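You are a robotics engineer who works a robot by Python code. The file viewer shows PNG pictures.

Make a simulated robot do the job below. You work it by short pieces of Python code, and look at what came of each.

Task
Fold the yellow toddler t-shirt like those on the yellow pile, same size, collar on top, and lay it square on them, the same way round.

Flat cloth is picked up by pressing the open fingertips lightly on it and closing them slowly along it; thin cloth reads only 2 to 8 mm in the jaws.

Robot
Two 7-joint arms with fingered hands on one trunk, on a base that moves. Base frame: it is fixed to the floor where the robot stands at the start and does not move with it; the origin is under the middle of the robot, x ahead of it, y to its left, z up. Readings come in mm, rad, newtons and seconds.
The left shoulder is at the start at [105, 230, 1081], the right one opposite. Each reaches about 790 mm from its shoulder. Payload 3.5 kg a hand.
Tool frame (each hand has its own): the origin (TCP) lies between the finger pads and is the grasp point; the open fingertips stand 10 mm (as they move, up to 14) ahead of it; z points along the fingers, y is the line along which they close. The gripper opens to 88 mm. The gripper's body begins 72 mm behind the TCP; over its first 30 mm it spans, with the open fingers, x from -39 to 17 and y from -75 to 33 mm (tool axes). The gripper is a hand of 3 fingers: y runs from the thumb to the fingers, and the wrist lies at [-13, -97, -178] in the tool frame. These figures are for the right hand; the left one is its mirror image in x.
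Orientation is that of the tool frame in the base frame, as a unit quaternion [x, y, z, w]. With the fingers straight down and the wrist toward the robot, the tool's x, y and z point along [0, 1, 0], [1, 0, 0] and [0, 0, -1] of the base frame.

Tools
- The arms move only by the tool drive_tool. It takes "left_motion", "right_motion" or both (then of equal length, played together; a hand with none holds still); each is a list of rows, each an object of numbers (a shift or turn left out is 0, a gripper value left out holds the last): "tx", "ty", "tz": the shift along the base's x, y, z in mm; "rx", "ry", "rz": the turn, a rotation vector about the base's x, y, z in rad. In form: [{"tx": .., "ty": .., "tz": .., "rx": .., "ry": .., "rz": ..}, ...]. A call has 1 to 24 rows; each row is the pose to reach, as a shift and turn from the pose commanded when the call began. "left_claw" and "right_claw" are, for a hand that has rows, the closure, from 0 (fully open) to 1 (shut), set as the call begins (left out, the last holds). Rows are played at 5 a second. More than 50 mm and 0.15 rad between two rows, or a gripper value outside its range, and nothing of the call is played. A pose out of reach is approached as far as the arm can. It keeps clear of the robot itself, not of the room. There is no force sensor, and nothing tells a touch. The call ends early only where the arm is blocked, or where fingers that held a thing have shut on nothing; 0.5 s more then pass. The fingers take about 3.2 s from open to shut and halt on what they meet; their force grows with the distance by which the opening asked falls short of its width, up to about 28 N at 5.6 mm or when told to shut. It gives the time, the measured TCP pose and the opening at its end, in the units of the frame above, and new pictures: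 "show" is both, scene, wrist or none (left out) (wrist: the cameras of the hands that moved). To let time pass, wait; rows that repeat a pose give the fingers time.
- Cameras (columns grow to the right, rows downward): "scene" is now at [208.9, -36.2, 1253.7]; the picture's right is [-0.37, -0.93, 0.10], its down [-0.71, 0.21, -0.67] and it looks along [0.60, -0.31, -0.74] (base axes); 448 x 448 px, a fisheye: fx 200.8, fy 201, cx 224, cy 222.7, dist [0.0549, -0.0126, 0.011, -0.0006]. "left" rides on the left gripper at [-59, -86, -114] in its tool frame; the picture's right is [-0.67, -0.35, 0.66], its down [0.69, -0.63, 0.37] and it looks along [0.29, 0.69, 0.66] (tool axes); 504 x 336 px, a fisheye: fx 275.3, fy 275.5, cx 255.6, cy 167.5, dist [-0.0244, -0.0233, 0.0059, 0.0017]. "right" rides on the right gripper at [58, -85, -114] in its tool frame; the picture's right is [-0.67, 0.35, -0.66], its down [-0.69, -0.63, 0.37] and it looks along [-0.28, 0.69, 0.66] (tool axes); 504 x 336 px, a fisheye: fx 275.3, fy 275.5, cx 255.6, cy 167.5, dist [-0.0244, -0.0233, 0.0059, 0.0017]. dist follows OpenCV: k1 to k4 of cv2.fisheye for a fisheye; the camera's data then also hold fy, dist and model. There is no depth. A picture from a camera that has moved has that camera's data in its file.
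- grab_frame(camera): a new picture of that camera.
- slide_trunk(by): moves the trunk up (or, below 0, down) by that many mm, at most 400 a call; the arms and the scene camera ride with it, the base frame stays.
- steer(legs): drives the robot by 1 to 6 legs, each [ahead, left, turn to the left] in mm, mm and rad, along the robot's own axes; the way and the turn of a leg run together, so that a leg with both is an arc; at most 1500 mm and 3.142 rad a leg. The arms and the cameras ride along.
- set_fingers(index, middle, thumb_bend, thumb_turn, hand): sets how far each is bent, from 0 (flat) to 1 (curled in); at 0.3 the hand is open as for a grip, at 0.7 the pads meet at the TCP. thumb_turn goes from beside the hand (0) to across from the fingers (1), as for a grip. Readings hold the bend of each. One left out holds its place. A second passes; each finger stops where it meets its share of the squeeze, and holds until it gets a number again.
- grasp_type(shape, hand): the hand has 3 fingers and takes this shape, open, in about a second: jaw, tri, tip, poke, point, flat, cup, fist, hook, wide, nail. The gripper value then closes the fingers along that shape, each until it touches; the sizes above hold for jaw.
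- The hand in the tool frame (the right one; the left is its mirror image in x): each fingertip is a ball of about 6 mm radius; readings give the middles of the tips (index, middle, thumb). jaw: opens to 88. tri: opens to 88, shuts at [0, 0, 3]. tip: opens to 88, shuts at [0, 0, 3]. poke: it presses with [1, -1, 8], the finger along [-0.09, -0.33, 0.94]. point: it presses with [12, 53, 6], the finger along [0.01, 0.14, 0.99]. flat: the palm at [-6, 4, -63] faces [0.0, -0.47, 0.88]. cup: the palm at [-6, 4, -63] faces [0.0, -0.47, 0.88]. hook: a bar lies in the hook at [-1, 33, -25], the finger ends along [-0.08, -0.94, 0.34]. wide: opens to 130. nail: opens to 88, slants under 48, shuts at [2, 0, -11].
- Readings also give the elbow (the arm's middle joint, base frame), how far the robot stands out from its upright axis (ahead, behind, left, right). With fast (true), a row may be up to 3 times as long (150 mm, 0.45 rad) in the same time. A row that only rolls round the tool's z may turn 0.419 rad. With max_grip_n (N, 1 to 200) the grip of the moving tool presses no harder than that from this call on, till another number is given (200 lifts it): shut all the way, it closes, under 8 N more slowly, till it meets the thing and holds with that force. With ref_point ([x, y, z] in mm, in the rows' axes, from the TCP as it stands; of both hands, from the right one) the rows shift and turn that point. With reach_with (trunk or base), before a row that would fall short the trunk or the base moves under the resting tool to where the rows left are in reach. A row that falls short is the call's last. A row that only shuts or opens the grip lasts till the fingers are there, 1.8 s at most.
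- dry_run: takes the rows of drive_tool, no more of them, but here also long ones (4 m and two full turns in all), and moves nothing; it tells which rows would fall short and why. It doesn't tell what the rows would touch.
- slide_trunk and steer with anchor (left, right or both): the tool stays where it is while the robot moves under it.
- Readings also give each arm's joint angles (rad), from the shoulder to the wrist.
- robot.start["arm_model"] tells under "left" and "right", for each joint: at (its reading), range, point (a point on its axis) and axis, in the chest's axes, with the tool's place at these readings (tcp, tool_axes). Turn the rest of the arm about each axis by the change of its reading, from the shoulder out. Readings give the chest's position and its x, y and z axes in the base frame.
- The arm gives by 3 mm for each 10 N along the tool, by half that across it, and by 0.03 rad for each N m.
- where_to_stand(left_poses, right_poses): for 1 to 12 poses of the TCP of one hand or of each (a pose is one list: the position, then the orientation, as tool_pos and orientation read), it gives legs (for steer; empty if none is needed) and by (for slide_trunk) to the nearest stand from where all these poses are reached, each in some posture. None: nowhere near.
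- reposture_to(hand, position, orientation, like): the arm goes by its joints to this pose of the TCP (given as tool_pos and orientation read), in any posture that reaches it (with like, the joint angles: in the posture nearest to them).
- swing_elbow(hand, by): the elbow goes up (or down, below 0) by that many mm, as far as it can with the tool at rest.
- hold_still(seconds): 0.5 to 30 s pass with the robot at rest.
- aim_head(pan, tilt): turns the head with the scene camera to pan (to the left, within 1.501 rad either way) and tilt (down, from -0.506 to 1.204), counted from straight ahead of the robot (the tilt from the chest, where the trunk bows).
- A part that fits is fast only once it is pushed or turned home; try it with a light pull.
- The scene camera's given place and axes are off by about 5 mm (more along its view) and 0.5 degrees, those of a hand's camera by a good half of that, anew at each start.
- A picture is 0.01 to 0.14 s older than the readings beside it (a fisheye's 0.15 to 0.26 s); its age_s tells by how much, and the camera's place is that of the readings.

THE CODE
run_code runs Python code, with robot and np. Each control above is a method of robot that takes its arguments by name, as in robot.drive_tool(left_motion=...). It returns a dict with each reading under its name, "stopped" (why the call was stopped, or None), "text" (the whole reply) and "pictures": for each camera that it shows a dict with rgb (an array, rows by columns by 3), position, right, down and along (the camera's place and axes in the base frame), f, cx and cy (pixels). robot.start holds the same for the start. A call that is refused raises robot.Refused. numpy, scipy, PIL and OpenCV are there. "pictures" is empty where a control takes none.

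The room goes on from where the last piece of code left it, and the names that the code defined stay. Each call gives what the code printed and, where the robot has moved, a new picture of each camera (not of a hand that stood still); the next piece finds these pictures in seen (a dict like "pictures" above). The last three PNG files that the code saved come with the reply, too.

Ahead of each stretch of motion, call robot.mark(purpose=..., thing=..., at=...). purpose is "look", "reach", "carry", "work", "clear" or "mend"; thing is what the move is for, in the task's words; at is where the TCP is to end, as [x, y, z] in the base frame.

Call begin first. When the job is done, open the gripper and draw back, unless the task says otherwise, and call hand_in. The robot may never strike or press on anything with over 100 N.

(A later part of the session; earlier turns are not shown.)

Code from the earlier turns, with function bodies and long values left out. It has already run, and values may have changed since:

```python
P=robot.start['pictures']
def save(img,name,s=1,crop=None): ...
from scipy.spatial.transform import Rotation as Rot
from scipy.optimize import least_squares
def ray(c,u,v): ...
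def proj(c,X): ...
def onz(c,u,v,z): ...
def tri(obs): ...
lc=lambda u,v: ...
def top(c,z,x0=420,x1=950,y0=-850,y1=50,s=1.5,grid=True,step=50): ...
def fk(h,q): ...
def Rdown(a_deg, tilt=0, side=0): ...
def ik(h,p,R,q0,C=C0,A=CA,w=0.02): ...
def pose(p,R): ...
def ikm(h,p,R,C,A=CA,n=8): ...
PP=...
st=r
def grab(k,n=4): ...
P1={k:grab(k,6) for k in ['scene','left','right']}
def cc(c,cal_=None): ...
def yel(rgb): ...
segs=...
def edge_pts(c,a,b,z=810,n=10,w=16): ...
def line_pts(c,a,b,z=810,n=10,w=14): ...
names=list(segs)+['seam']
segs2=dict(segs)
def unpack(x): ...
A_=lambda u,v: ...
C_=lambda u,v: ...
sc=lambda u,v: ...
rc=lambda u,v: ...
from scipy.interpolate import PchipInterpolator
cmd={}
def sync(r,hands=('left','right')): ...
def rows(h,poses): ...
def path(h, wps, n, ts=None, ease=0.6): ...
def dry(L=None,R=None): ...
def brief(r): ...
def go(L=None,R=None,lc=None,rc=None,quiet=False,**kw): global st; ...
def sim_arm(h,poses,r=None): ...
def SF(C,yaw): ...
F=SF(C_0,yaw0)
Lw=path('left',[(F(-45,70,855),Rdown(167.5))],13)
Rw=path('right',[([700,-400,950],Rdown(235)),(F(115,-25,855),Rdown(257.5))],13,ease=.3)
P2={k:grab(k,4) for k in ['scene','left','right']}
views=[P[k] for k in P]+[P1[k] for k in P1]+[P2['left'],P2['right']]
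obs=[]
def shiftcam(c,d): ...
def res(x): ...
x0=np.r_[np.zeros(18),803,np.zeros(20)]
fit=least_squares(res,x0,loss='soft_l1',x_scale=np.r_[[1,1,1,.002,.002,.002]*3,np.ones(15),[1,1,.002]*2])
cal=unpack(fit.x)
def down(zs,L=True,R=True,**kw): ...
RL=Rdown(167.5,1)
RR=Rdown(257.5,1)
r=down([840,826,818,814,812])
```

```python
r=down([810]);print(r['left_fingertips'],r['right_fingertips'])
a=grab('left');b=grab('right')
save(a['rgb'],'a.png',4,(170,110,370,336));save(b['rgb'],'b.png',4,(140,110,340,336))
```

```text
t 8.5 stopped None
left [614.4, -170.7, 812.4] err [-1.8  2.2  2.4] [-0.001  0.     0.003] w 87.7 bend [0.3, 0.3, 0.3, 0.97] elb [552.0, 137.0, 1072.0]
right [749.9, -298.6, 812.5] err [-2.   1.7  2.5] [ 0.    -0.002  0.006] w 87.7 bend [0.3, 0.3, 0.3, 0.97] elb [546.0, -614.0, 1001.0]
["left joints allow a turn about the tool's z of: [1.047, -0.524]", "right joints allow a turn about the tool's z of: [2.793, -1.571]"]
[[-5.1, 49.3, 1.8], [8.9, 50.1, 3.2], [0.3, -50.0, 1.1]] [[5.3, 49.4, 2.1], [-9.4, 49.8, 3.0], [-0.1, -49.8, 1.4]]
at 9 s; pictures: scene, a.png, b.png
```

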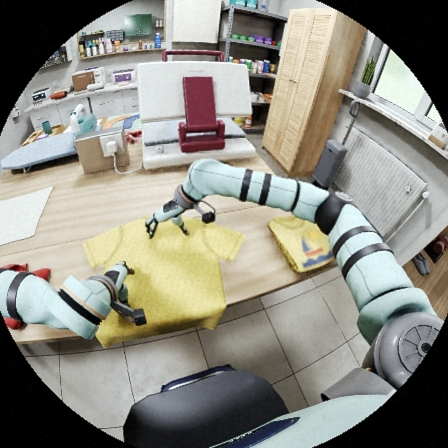

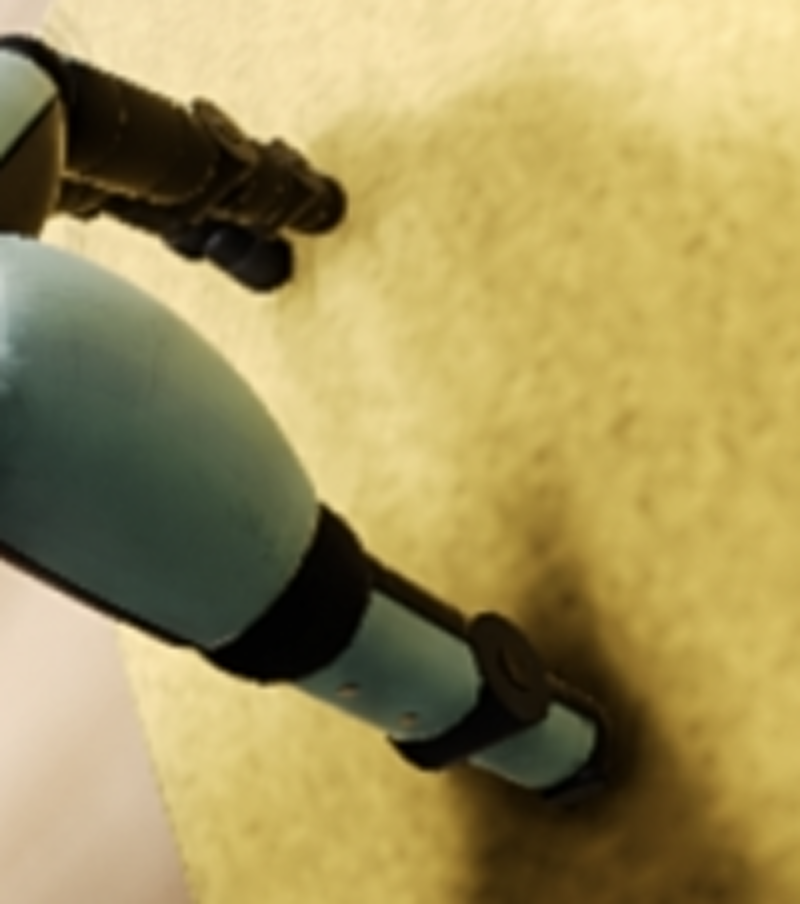

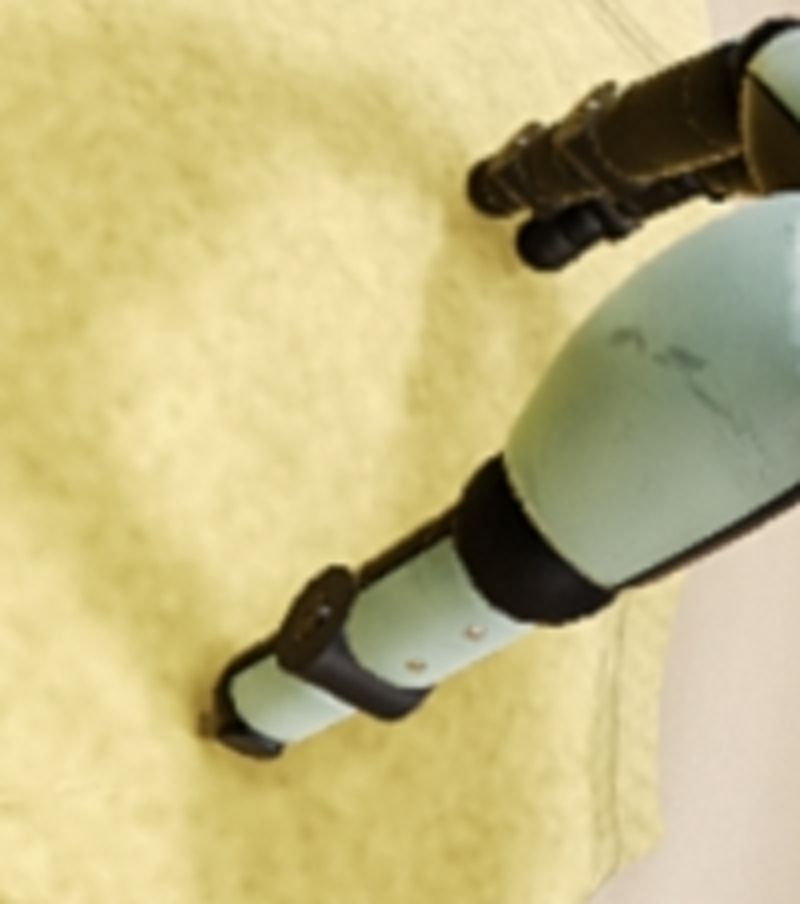

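```python
r=down([807.5]);print(r['left_fingertips'],r['right_fingertips'])
```

```text
t 9.2 stopped None
left [613.6, -170.8, 810.5] err [-2.6  2.1  3. ] [-0.001  0.     0.003] w 87.8 bend [0.3, 0.3, 0.3, 0.97] elb [552.0, 137.0, 1070.0]
right [749.2, -297.8, 810.8] err [-2.7  2.5  3.3] [ 0.    -0.002  0.006] w 87.8 bend [0.3, 0.3, 0.3, 0.97] elb [546.0, -614.0, 1000.0]
["left joints allow a turn about the tool's z of: [1.047, -0.524]", "right joints allow a turn about the tool's z of: [2.793, -1.571]"]
[[-5.1, 49.3, 1.8], [8.9, 50.1, 3.2], [0.3, -50.0, 1.1]] [[5.3, 49.4, 2.1], [-9.4, 49.8, 3.0], [-0.1, -49.8, 1.4]]
at 9 s; pictures: scene
```

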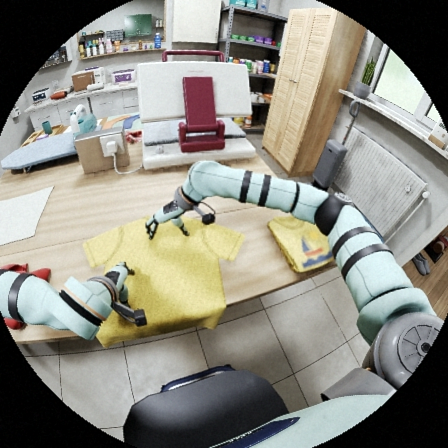

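```python
def slide(keys,n,z=807.5,ease=.5):
    K=np.array(keys,float);s=np.arange(1,n+1)/n;s=(1-ease)*s+ease*(1-np.cos(np.pi*s))/2
    V=PchipInterpolator(np.linspace(0,1,len(K)),K)(s);Lw=[];Rw=[]
    for x,y,a in V:
        F=SF([x,y],a);Lw.append((F(-45,70,z),Rdown(180+a,1)));Rw.append((F(115,-25,z),Rdown(270+a,1)))
    return Lw,Rw
Lw,Rw=slide([[645,-251,-12.5],[695,-253,-17]],6)
robot.mark(purpose="work",thing="yellow toddler t-shirt (slide it onto the table and turn it for folding)",at=[float(v) for v in Rw[-1][0]])
r=go(Lw,Rw)
def look(z=803,cams=('scene',),**kw):
    global PP
    PP={k:grab(k,4) for k in cams}
    k2=dict(x0=440,x1=1020,y0=-640,y1=100,s=1.6,step=50);k2.update(kw)
    for k in cams: save(top(cc(PP[k]),z,**k2),'t_'+k+'.png')
look()
```

```text
t 11.4 stopped None
left [669.3, -170.8, 810.5] err [-3.1  2.1  3. ] [-0.003 -0.002  0.003] w 86.1 bend [0.3, 0.3, 0.23, 0.97] elb [547.0, 146.0, 1068.9]
right [795.0, -308.3, 810.4] err [-2.7  2.2  2.9] [0.003 0.    0.004] w 87.8 bend [0.3, 0.3, 0.3, 0.97] elb [555.0, -594.0, 999.0]
["left joints allow a turn about the tool's z of: [0.698, -0.873]", "right joints allow a turn about the tool's z of: [2.793, -0.873]"]
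at 12 s; pictures: scene, right, left, t_scene.png
```

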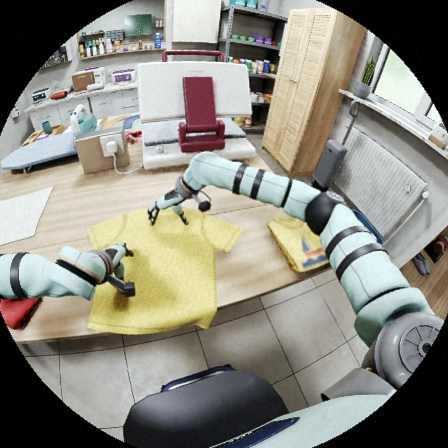

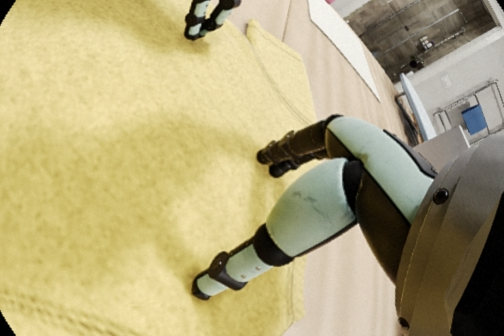

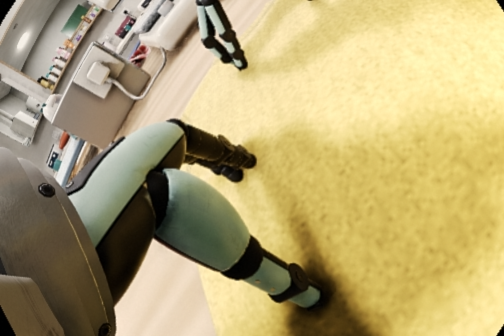

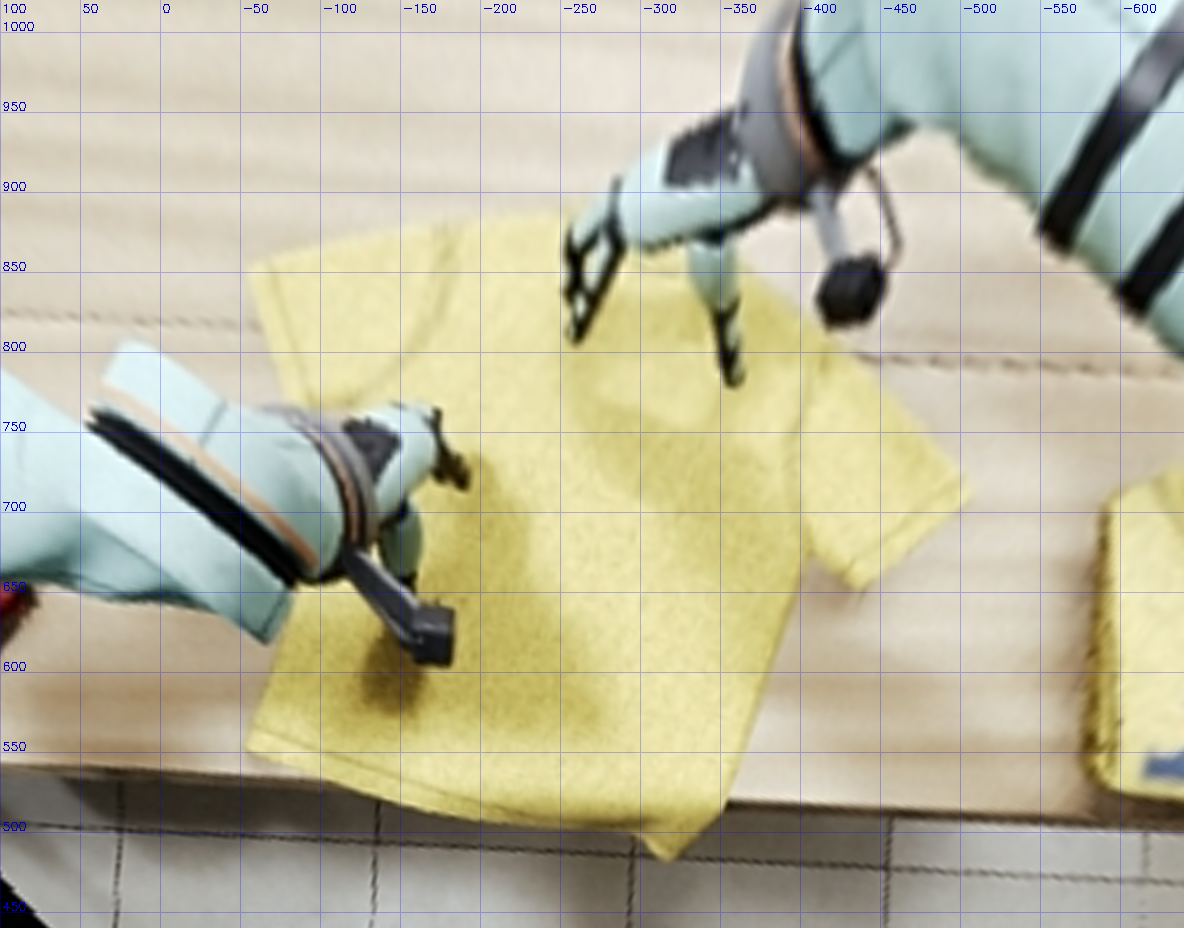

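```python
Lw,Rw=slide([[695,-253,-17],[738,-257,-32],[745,-262,-55]],12)
L2,R2=slide([[745,-262,-55],[738,-262,-92.5]],10)
dry(Lw+L2,Rw+R2);sim_arm('left',Lw+L2);sim_arm('right',Rw+R2)
```

```text
DRY every row is in reach
left fingertips at the last pose, as now bent (base frame): [[800.0, -267.0, 808.0], [814.0, -268.0, 807.0], [809.0, -167.0, 807.0]]
right fingertips at the last pose, as now bent (base frame): [[755.0, -371.0, 809.0], [755.0, -385.0, 808.0], [656.0, -371.0, 808.0]]
left (err,elbow z) [(0, 1064), (0, 1064), (0, 1065), (0, 1065), (0, 1066), (0, 1068), (0, 1070), (0, 1071), (0, 1070), (0, 1069), (0, 1065), (0, 1061), (0, 1056), (0, 1050), (0, 1043), (0, 1035), (0, 1028), (0, 1023), (0, 1021), (0, 1020), (0, 1020), (0, 1019)] [ 1.61  0.53 -1.26  0.85  2.45 -1.31 -0.77]
right (err,elbow z) [(0, 996), (0, 997), (0, 998), (0, 999), (0, 1000), (0, 1002), (0, 1005), (0, 1007), (0, 1010), (0, 1012), (0, 1013), (0, 1014), (0, 1014), (0, 1012), (0, 1010), (0, 1005), (0, 998), (0, 988), (0, 976), (0, 963), (0, 949), (0, 939)] [ 1.09  0.88 -0.87  2.08  1.2  -1.92  1.88]
at 12 s; pictures: scene
```

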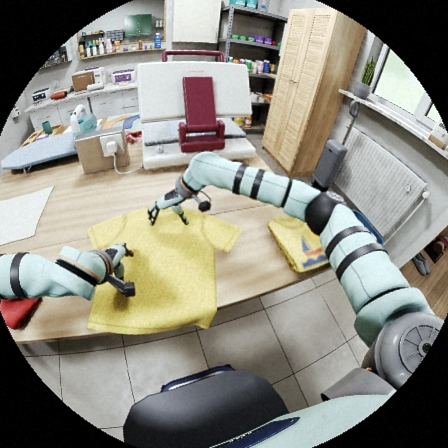

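```python
r=go(Lw,Rw);look()
```

```text
t 15.1 stopped None
left [774.2, -183.2, 811.2] err [-2.3  1.8  3.7] [-0.009  0.003  0.003] w 82.2 bend [0.3, 0.3, 0.35, 0.97] elb [557.0, 129.0, 1065.0]
right [788.6, -368.0, 810.0] err [-1.9  2.5  2.5] [ 0.003 -0.004  0.001] w 87.8 bend [0.3, 0.3, 0.29, 0.97] elb [527.0, -654.0, 1032.0]
["left joints allow a turn about the tool's z of: [1.571, -2.443]", "right joints allow a turn about the tool's z of: [1.745, -1.745]"]
at 15 s; pictures: scene, right, left, t_scene.png
```

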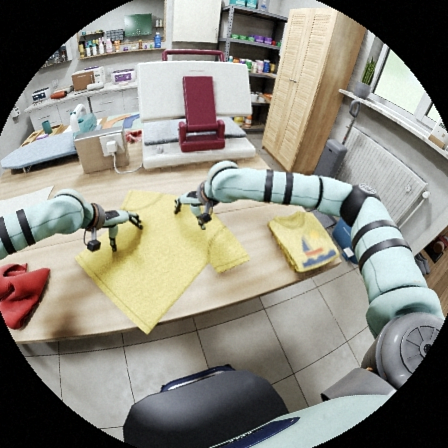

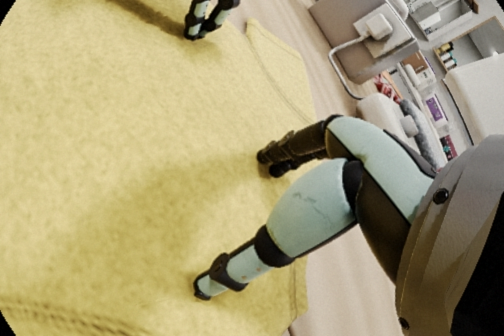

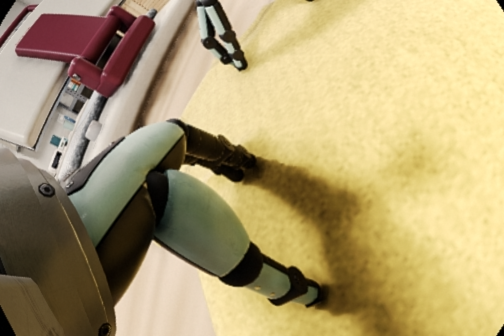

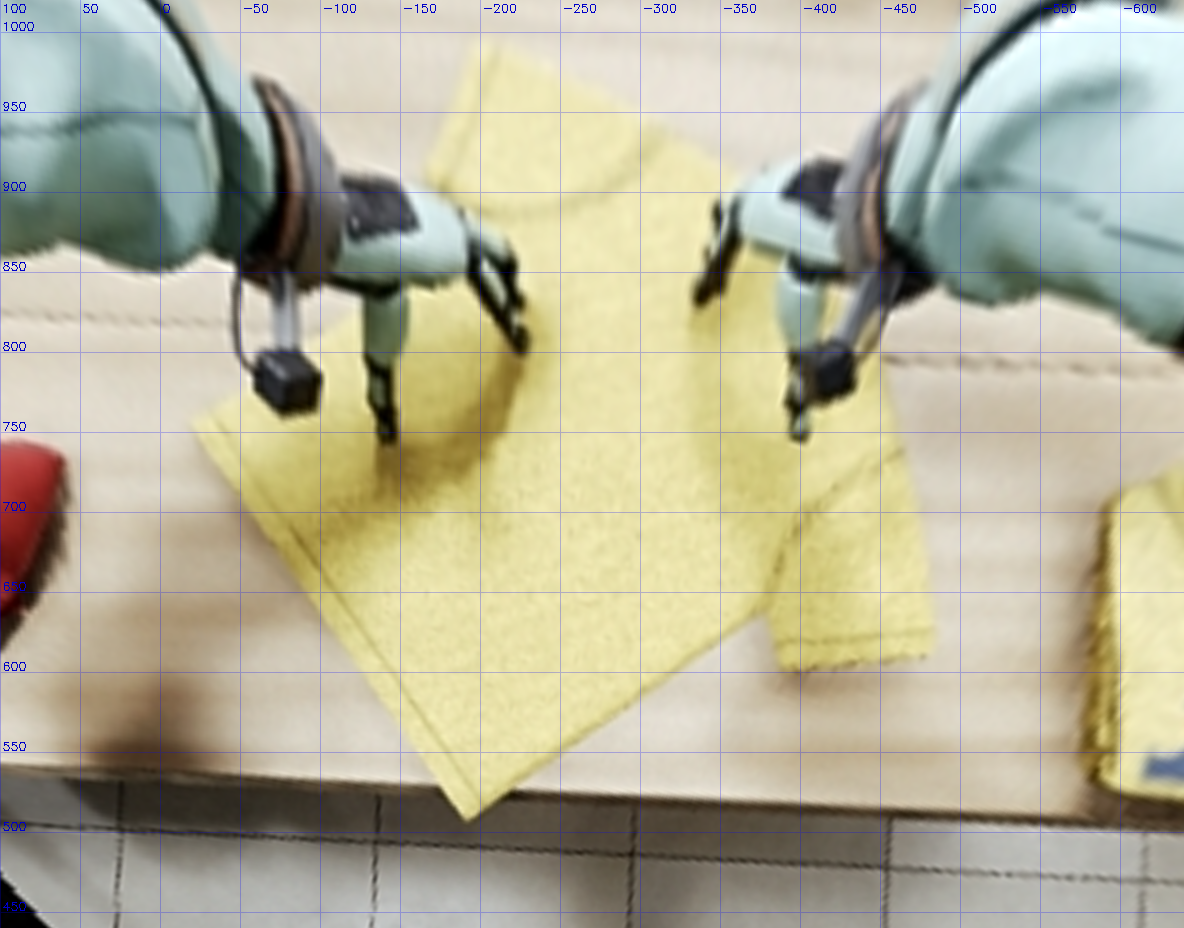

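```python
r=go(L2,R2);look(cams=('scene','left','right'))
```

```text
t 17.6 stopped None
left [807.9, -218.2, 810.6] err [-2.   1.9  3.1] [-0.004  0.004 -0.002] w 77.9 bend [0.3, 0.3, 0.38, 0.97] elb [582.0, 38.0, 1017.0]
right [705.4, -373.7, 810.4] err [-2.6  2.1  2.9] [-0.004 -0.004  0.001] w 77.6 bend [0.3, 0.3, 0.38, 0.97] elb [526.0, -656.0, 1032.0]
["left joints allow a turn about the tool's z of: [0.349, -2.967]", "right joints allow a turn about the tool's z of: [0.698, -3.142]"]
at 23 s; pictures: scene, right, left, t_scene.png, t_left.png, t_right.png
```

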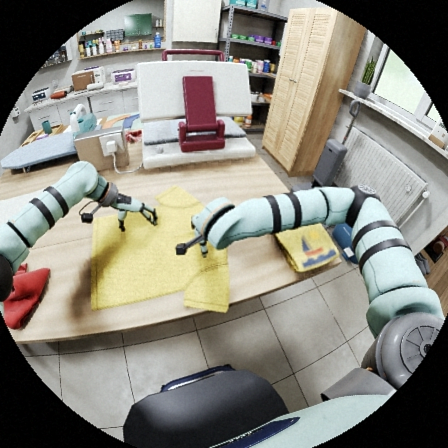

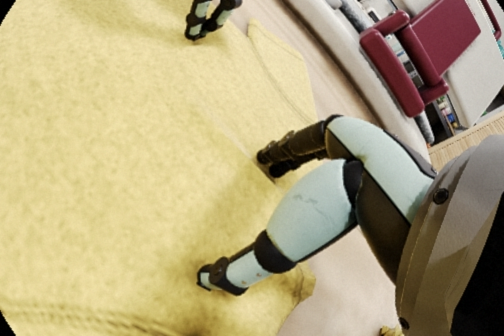

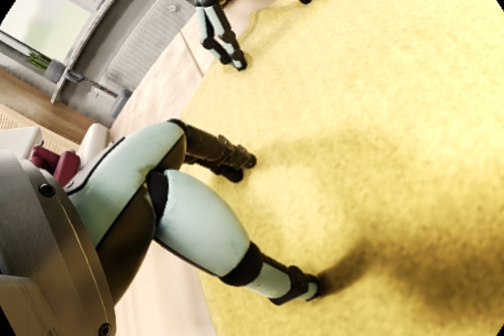

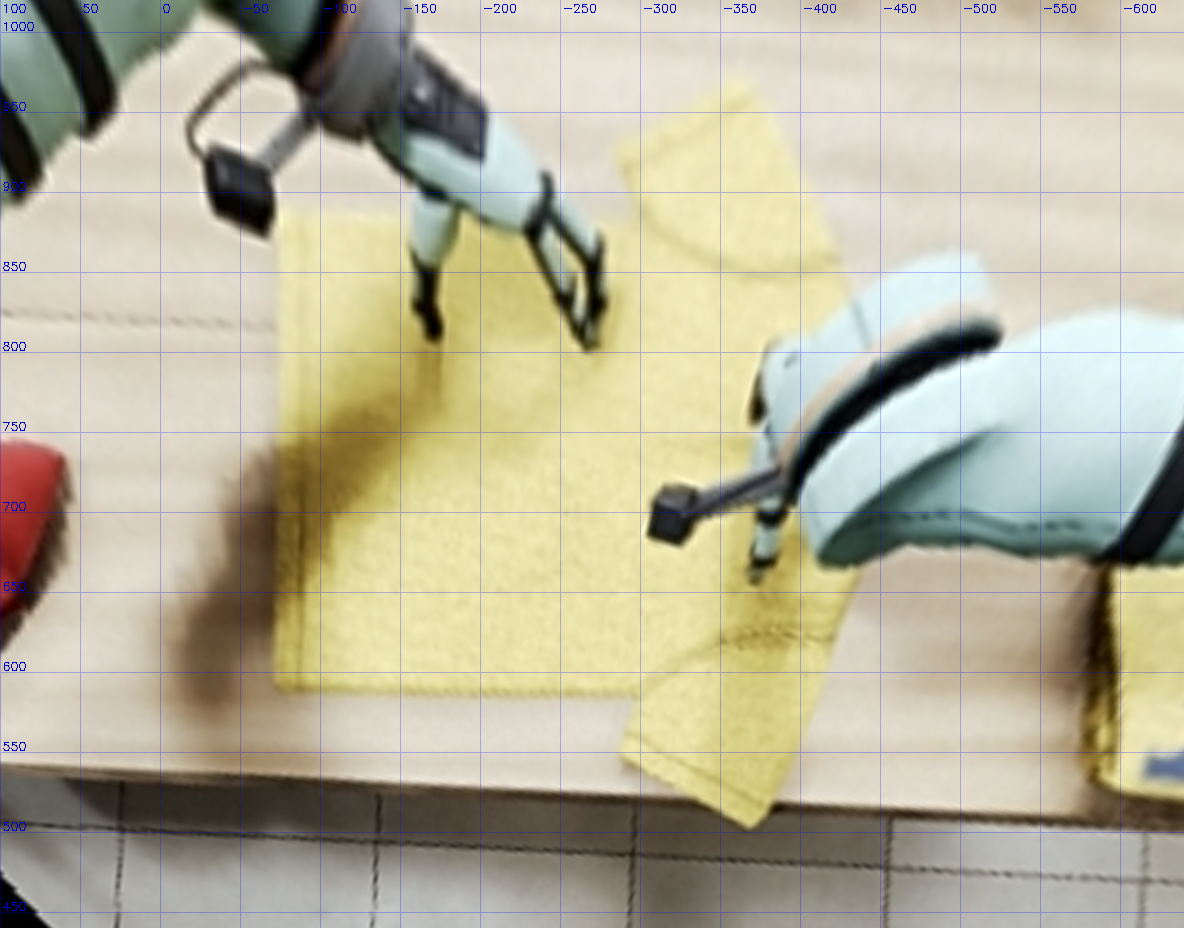

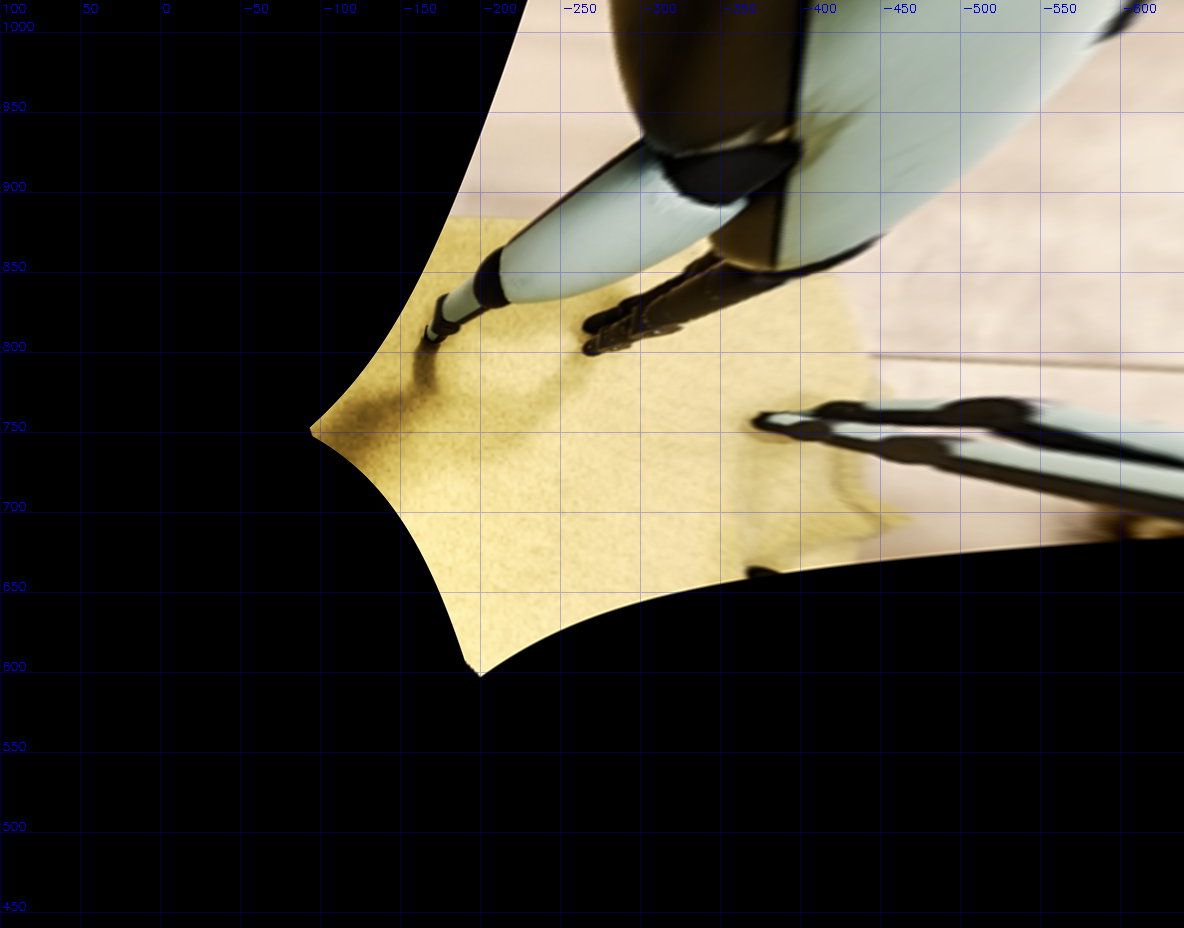

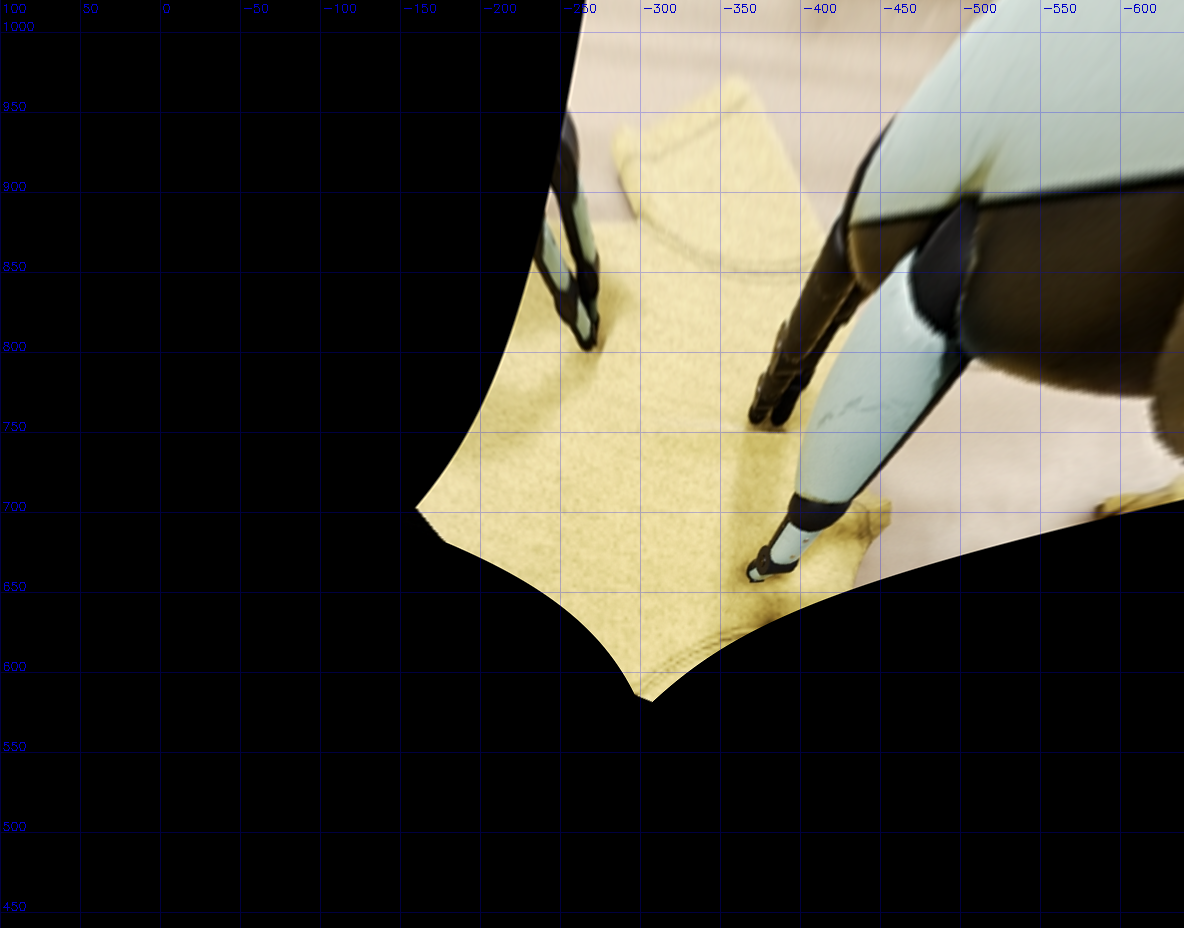

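```python
RL=Rdown(179,1);RR=Rdown(181,1)
Lw=path('left',[(cmd['left'][0]+[0,0,22],cmd['left'][1]),([850,-130,850],Rdown(150)),([868,-92,832],RL)],14,ts=[.1,.68,1],ease=.3)
Rw=path('right',[(cmd['right'][0]+[0,0,22],cmd['right'][1]),([860,-345,850],Rdown(180)),([939,-337,832],RR)],14,ts=[.1,.6,1],ease=.3)
dry(Lw+[(np.array([868,-92,810]),RL)],Rw+[(np.array([939,-337,810]),RR)]);sim_arm('left',Lw);sim_arm('right',Rw)
```

```text
DRY every row is in reach
left fingertips at the last pose, as now bent (base frame): [[915.0, -96.0, 811.0], [916.0, -82.0, 810.0], [820.0, -90.0, 810.0]]
right fingertips at the last pose, as now bent (base frame): [[986.0, -329.0, 812.0], [987.0, -343.0, 810.0], [892.0, -335.0, 811.0]]
left (err,elbow z) [(0, 1020), (0, 1026), (0, 1031), (0, 1038), (0, 1047), (0, 1058), (0, 1068), (0, 1078), (0, 1086), (0, 1091), (0, 1092), (0, 1091), (0, 1091), (0, 1089)] [ 1.78  0.87 -1.63  1.38  1.4  -1.03  1.42]
right (err,elbow z) [(0, 1037), (0, 1042), (0, 1044), (0, 1044), (0, 1043), (0, 1041), (0, 1038), (0, 1036), (0, 1035), (0, 1033), (0, 1031), (0, 1030), (0, 1028), (0, 1026)] [ 1.65  0.47 -1.18  0.74  1.33 -1.15  1.03]
at 25 s; pictures: scene
```

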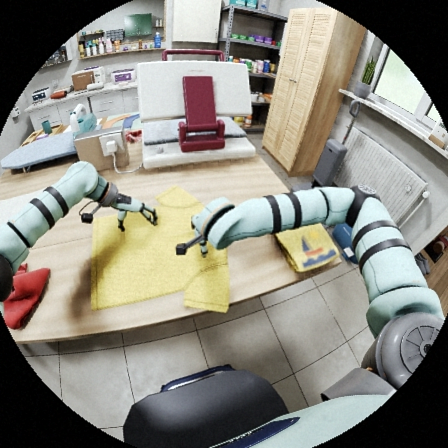

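```python
for h,rz in (('left',.003),('right',.005)): cmd[h]=(cmd[h][0]+[-2,2.5,1.7],Rot.from_rotvec([0,0,rz]).as_matrix()@cmd[h][1])
Lw=path('left',[(cmd['left'][0]+[0,0,22],cmd['left'][1]),([850,-130,850],Rdown(150)),([868,-92,832],RL)],15,ts=[.08,.68,1],ease=.25)
Rw=path('right',[(cmd['right'][0]+[0,0,22],cmd['right'][1]),([860,-345,850],Rdown(180)),([939,-337,832],RR)],15,ts=[.08,.6,1],ease=.25)
robot.mark(purpose="reach",thing="far hem corner and far sleeve of the yellow t-shirt",at=[939,-337,812])
r=go(Lw,Rw,lc=.57,rc=.57);print(r['left_fingertips'],r['right_fingertips'])
look(cams=('scene','left','right'))
save(top(cc(PP['left']),804,x0=780,x1=940,y0=-260,y1=-40,s=4,step=20),'t_left.png')
save(top(cc(PP['right']),804,x0=820,x1=1000,y0=-460,y1=-240,s=4,step=20),'t_right.png')
```

```text
t 29.5 stopped None
left [868.4, -91.8, 832.4] err [0.4 0.2 0.4] [ 0.002 -0.001 -0.002] w 37.4 bend [0.53, 0.53, 0.52, 1.0] elb [564.0, 102.0, 1116.0]
right [938.8, -336.6, 832.7] err [-0.2  0.4  0.7] [-0.004  0.002 -0.006] w 36.8 bend [0.53, 0.53, 0.53, 1.0] elb [585.0, -493.0, 1028.0]
["left joints allow a turn about the tool's z of: [1.396, -1.396]", "right joints allow a turn about the tool's z of: [0.524, -0.698]"]
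[[-5.2, 24.8, 3.0], [9.5, 25.1, 2.8], [0.6, -25.2, 1.5]] [[4.5, 24.0, 2.8], [-9.0, 24.9, 3.0], [0.1, -25.8, 2.6]]
at 30 s; pictures: scene, right, left, t_scene.png, t_left.png, t_right.png
```

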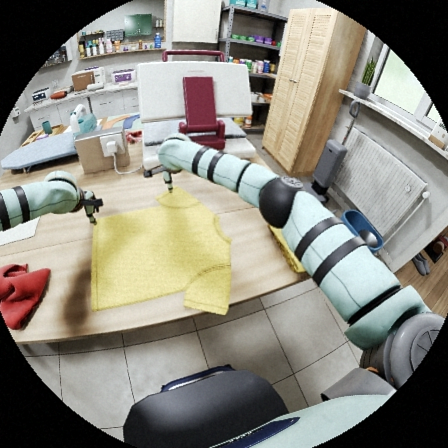

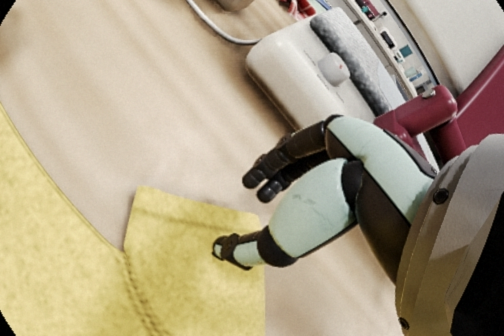

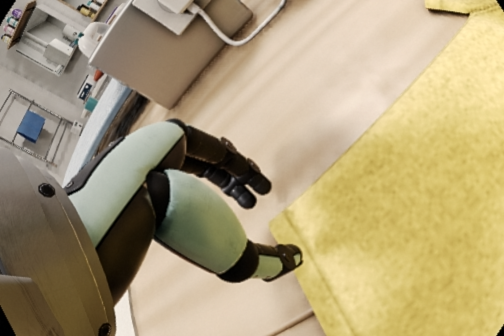

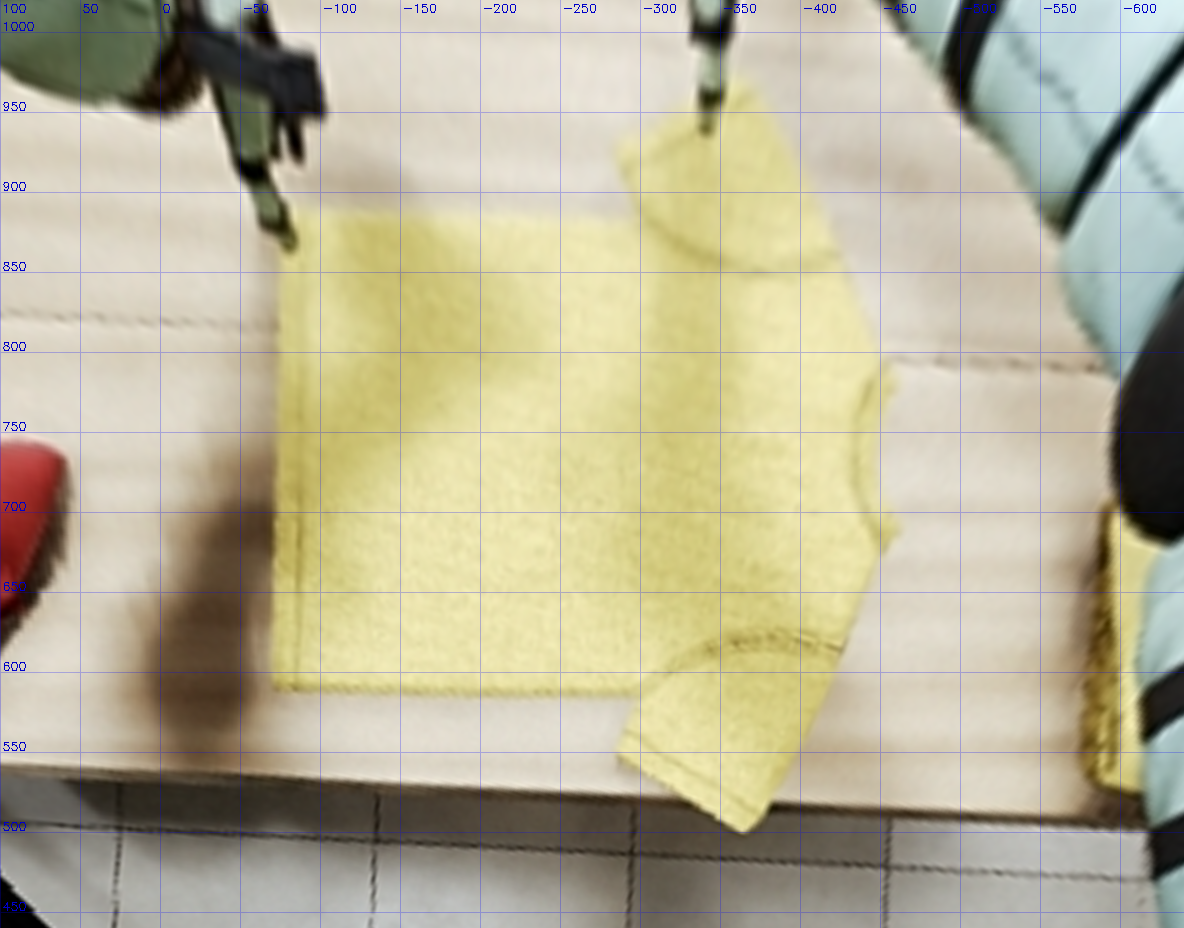

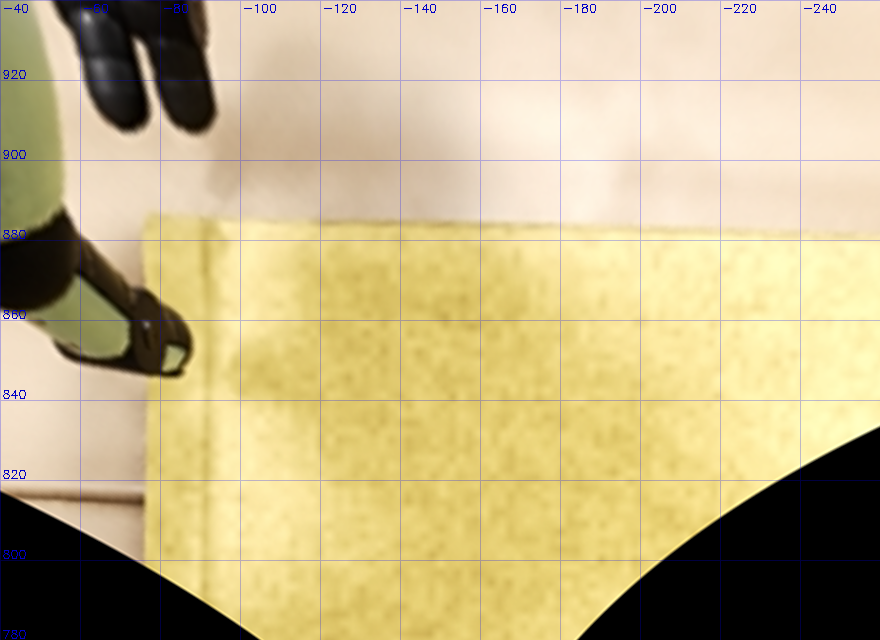

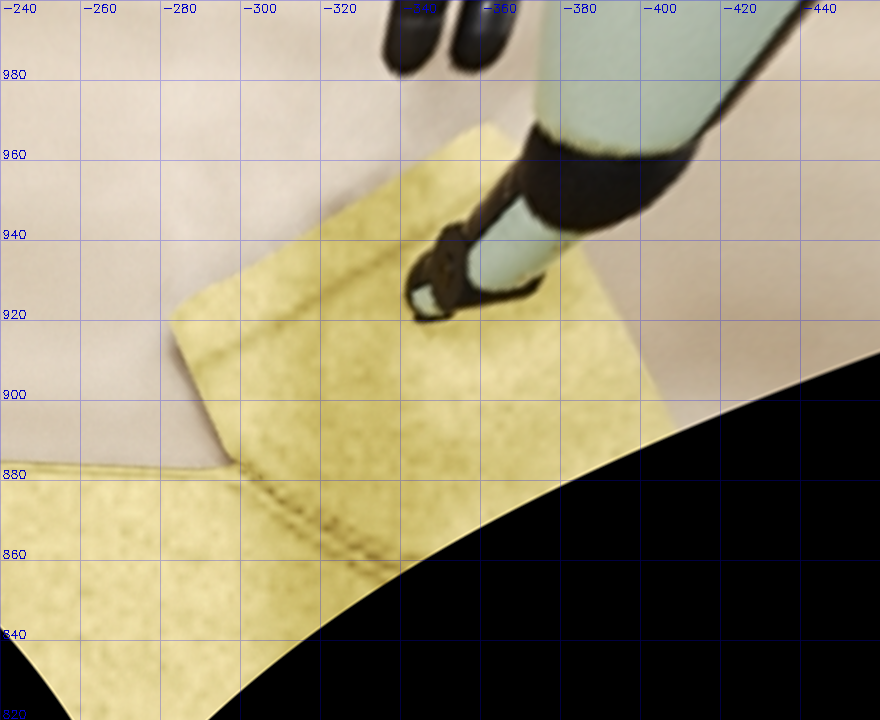

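```python
RL=Rdown(179,0);RR=Rdown(181,-1)
Lw=path('left',[([868,-96,809],RL)],4);Rw=path('right',[([939,-333,809],RR)],4)
r=go(Lw,Rw)
Lw=path('left',[([851,-96,809],RL)],6,ease=0);Rw=path('right',[([922,-333,809],RR)],6,ease=0)
r=go(Lw+Lw[-1:],Rw+Rw[-1:],lc=1,rc=1);print(r['left_fingertips'],r['right_fingertips'])
def zoom(hs=('left','right')):
    for h in hs:
        c=grab(h,3);save(c['rgb'],'z_'+h+'.png',3,(120,110,440,336) if h=='left' else (64,110,384,336))
zoom()
```

```text
t 30.7 stopped None
left [867.4, -96.1, 811.4] err [-0.6 -0.1  2.4] [-0.006 -0.006 -0.005] w 37.6 bend [0.53, 0.53, 0.52, 1.0] elb [569.0, 95.0, 1106.0]
right [938.4, -333.1, 811.0] err [-0.6 -0.1  2. ] [-0.004 -0.005 -0.006] w 37.0 bend [0.53, 0.53, 0.54, 1.0] elb [585.0, -476.0, 1018.0]
["left joints allow a turn about the tool's z of: [1.396, -1.396]", "right joints allow a turn about the tool's z of: [0.349, -0.524]"]
t 32.6 stopped None
left [851.1, -96.4, 812.4] err [ 0.1 -0.4  3.4] [-0.006 -0.006 -0.002] w 0.0 bend [0.68, 0.7, 0.7, 1.0] elb [564.0, 104.0, 1112.0]
right [920.9, -333.3, 811.8] err [-1.1 -0.3  2.8] [-0.004 -0.005 -0.006] w 0.0 bend [0.7, 0.7, 0.7, 1.0] elb [583.0, -504.0, 1020.0]
["left joints allow a turn about the tool's z of: [1.571, -1.571]", "right joints allow a turn about the tool's z of: [0.698, -0.698]"]
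[[-6.0, 3.6, 3.6], [9.2, 3.7, 4.9], [1.0, -9.1, 3.2]] [[5.6, 2.5, 4.5], [-10.1, 2.4, 4.1], [0.6, -8.6, 4.4]]
at 33 s; pictures: scene, right, left, z_left.png, z_right.png
```

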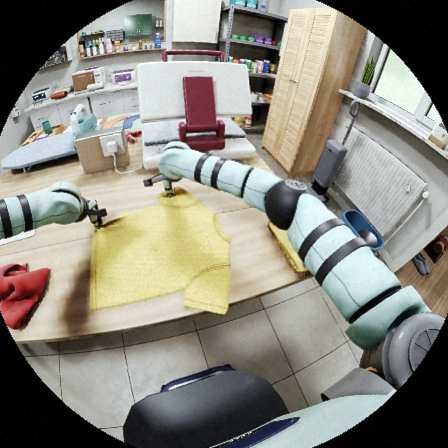

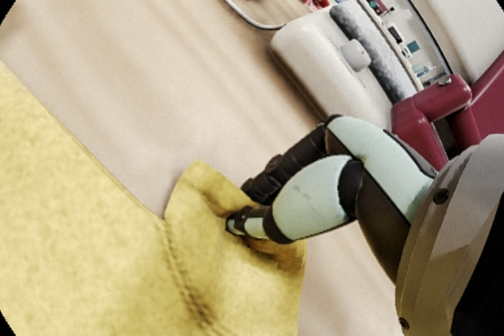

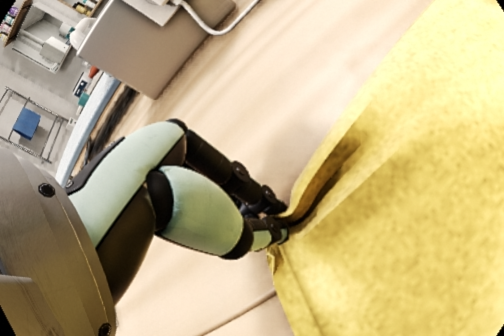

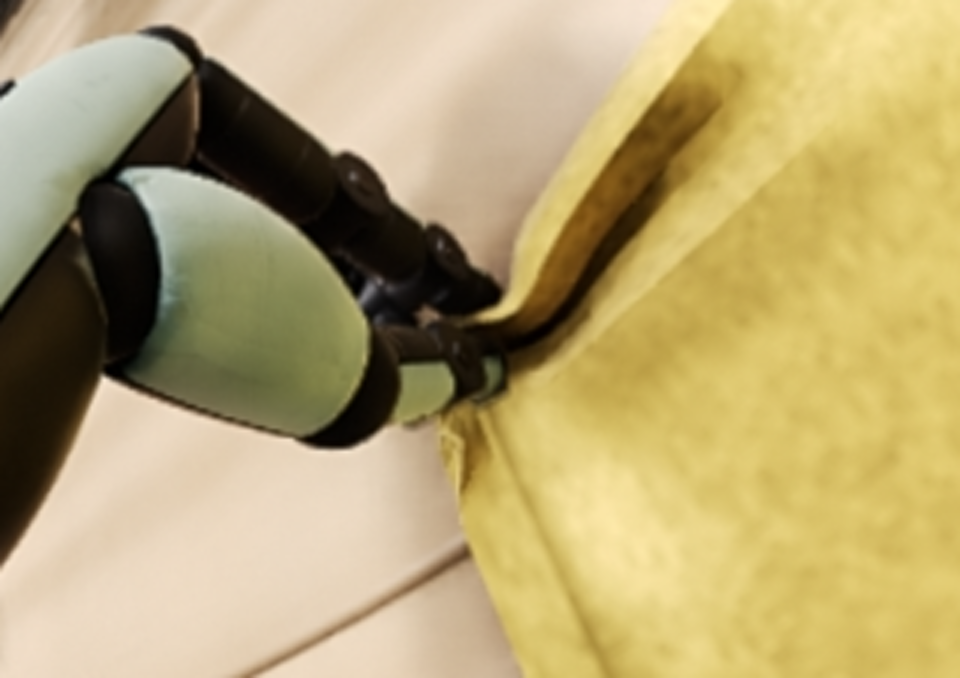

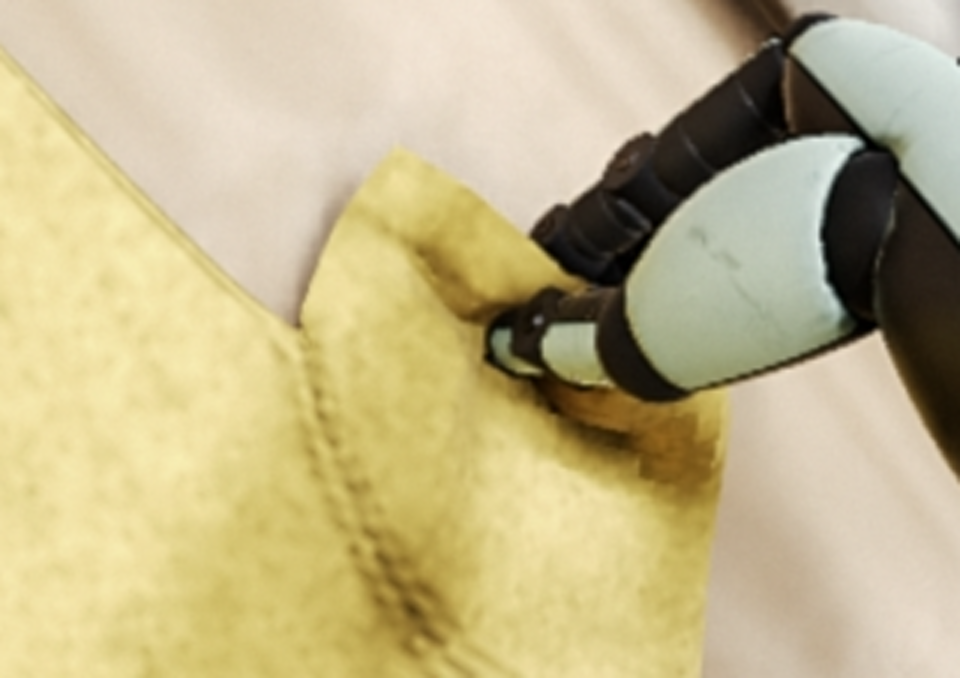

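```python
def arc(p0,p1,H,th,yaw0,yaw1,t0,t1,e=1.55,tstart=40,tend=170):
    out=[];p0=np.array(p0,float);p1=np.array(p1,float)
    for t in th:
        c=np.cos(np.radians(t));s=np.sin(np.radians(t));k=(abs(c)**e+abs(s)**e)**(-1/e)
        f=(1-k*c)/2;p=p0+(p1-p0)*f;p[2]+=H*k*s
        g=np.clip((t-tstart)/(tend-tstart),0,1)
        out.append((p,Rdown(yaw0+(yaw1-yaw0)*f,t0+(t1-t0)*g)))
    return out
aL=lambda th:arc([851,-96,812],[797,-95,821],27,th,179,179,0,30)
aR=lambda th:arc([921,-333,812],[720,-330,822],92,th,181,179,-1,30)
th=[5,14,26,39,52,64,75]
robot.mark(purpose="work",thing="fold the far side of the yellow t-shirt in",at=[720,-330,822])
th2=[86,99,112,125,138,150,161,170,177,180]
dry(aL(th+th2),aR(th+th2))
r=go(aL(th),aR(th));zoom()
save(grab('scene')['rgb'],'c.png',5,(60,140,280,330))
```

```text
DRY every row is in reach
left fingertips at the last pose, as now bent (base frame): [[801.0, -101.0, 819.0], [801.0, -86.0, 819.0], [791.0, -95.0, 815.0]]
right fingertips at the last pose, as now bent (base frame): [[724.0, -325.0, 820.0], [724.0, -339.0, 821.0], [715.0, -330.0, 817.0]]
t 35.0 stopped None
left [830.2, -95.8, 840.8] err [-0.5 -0.2  0.5] [ 0.002  0.002 -0.004] w 0.0 bend [0.69, 0.71, 0.7, 1.0] elb [550.0, 129.0, 1128.0]
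right [843.8, -333.1, 901.8] err [-1.6 -1.2  1. ] [-0.006 -0.005 -0.   ] w 0.0 bend [0.7, 0.71, 0.7, 1.0] elb [566.0, -588.0, 1064.0]
["left joints allow a turn about the tool's z of: [0.524, -1.745]", "right joints allow a turn about the tool's z of: [1.222, -1.92]"]
at 35 s; pictures: scene, right, left, z_left.png, z_right.png, c.png
```

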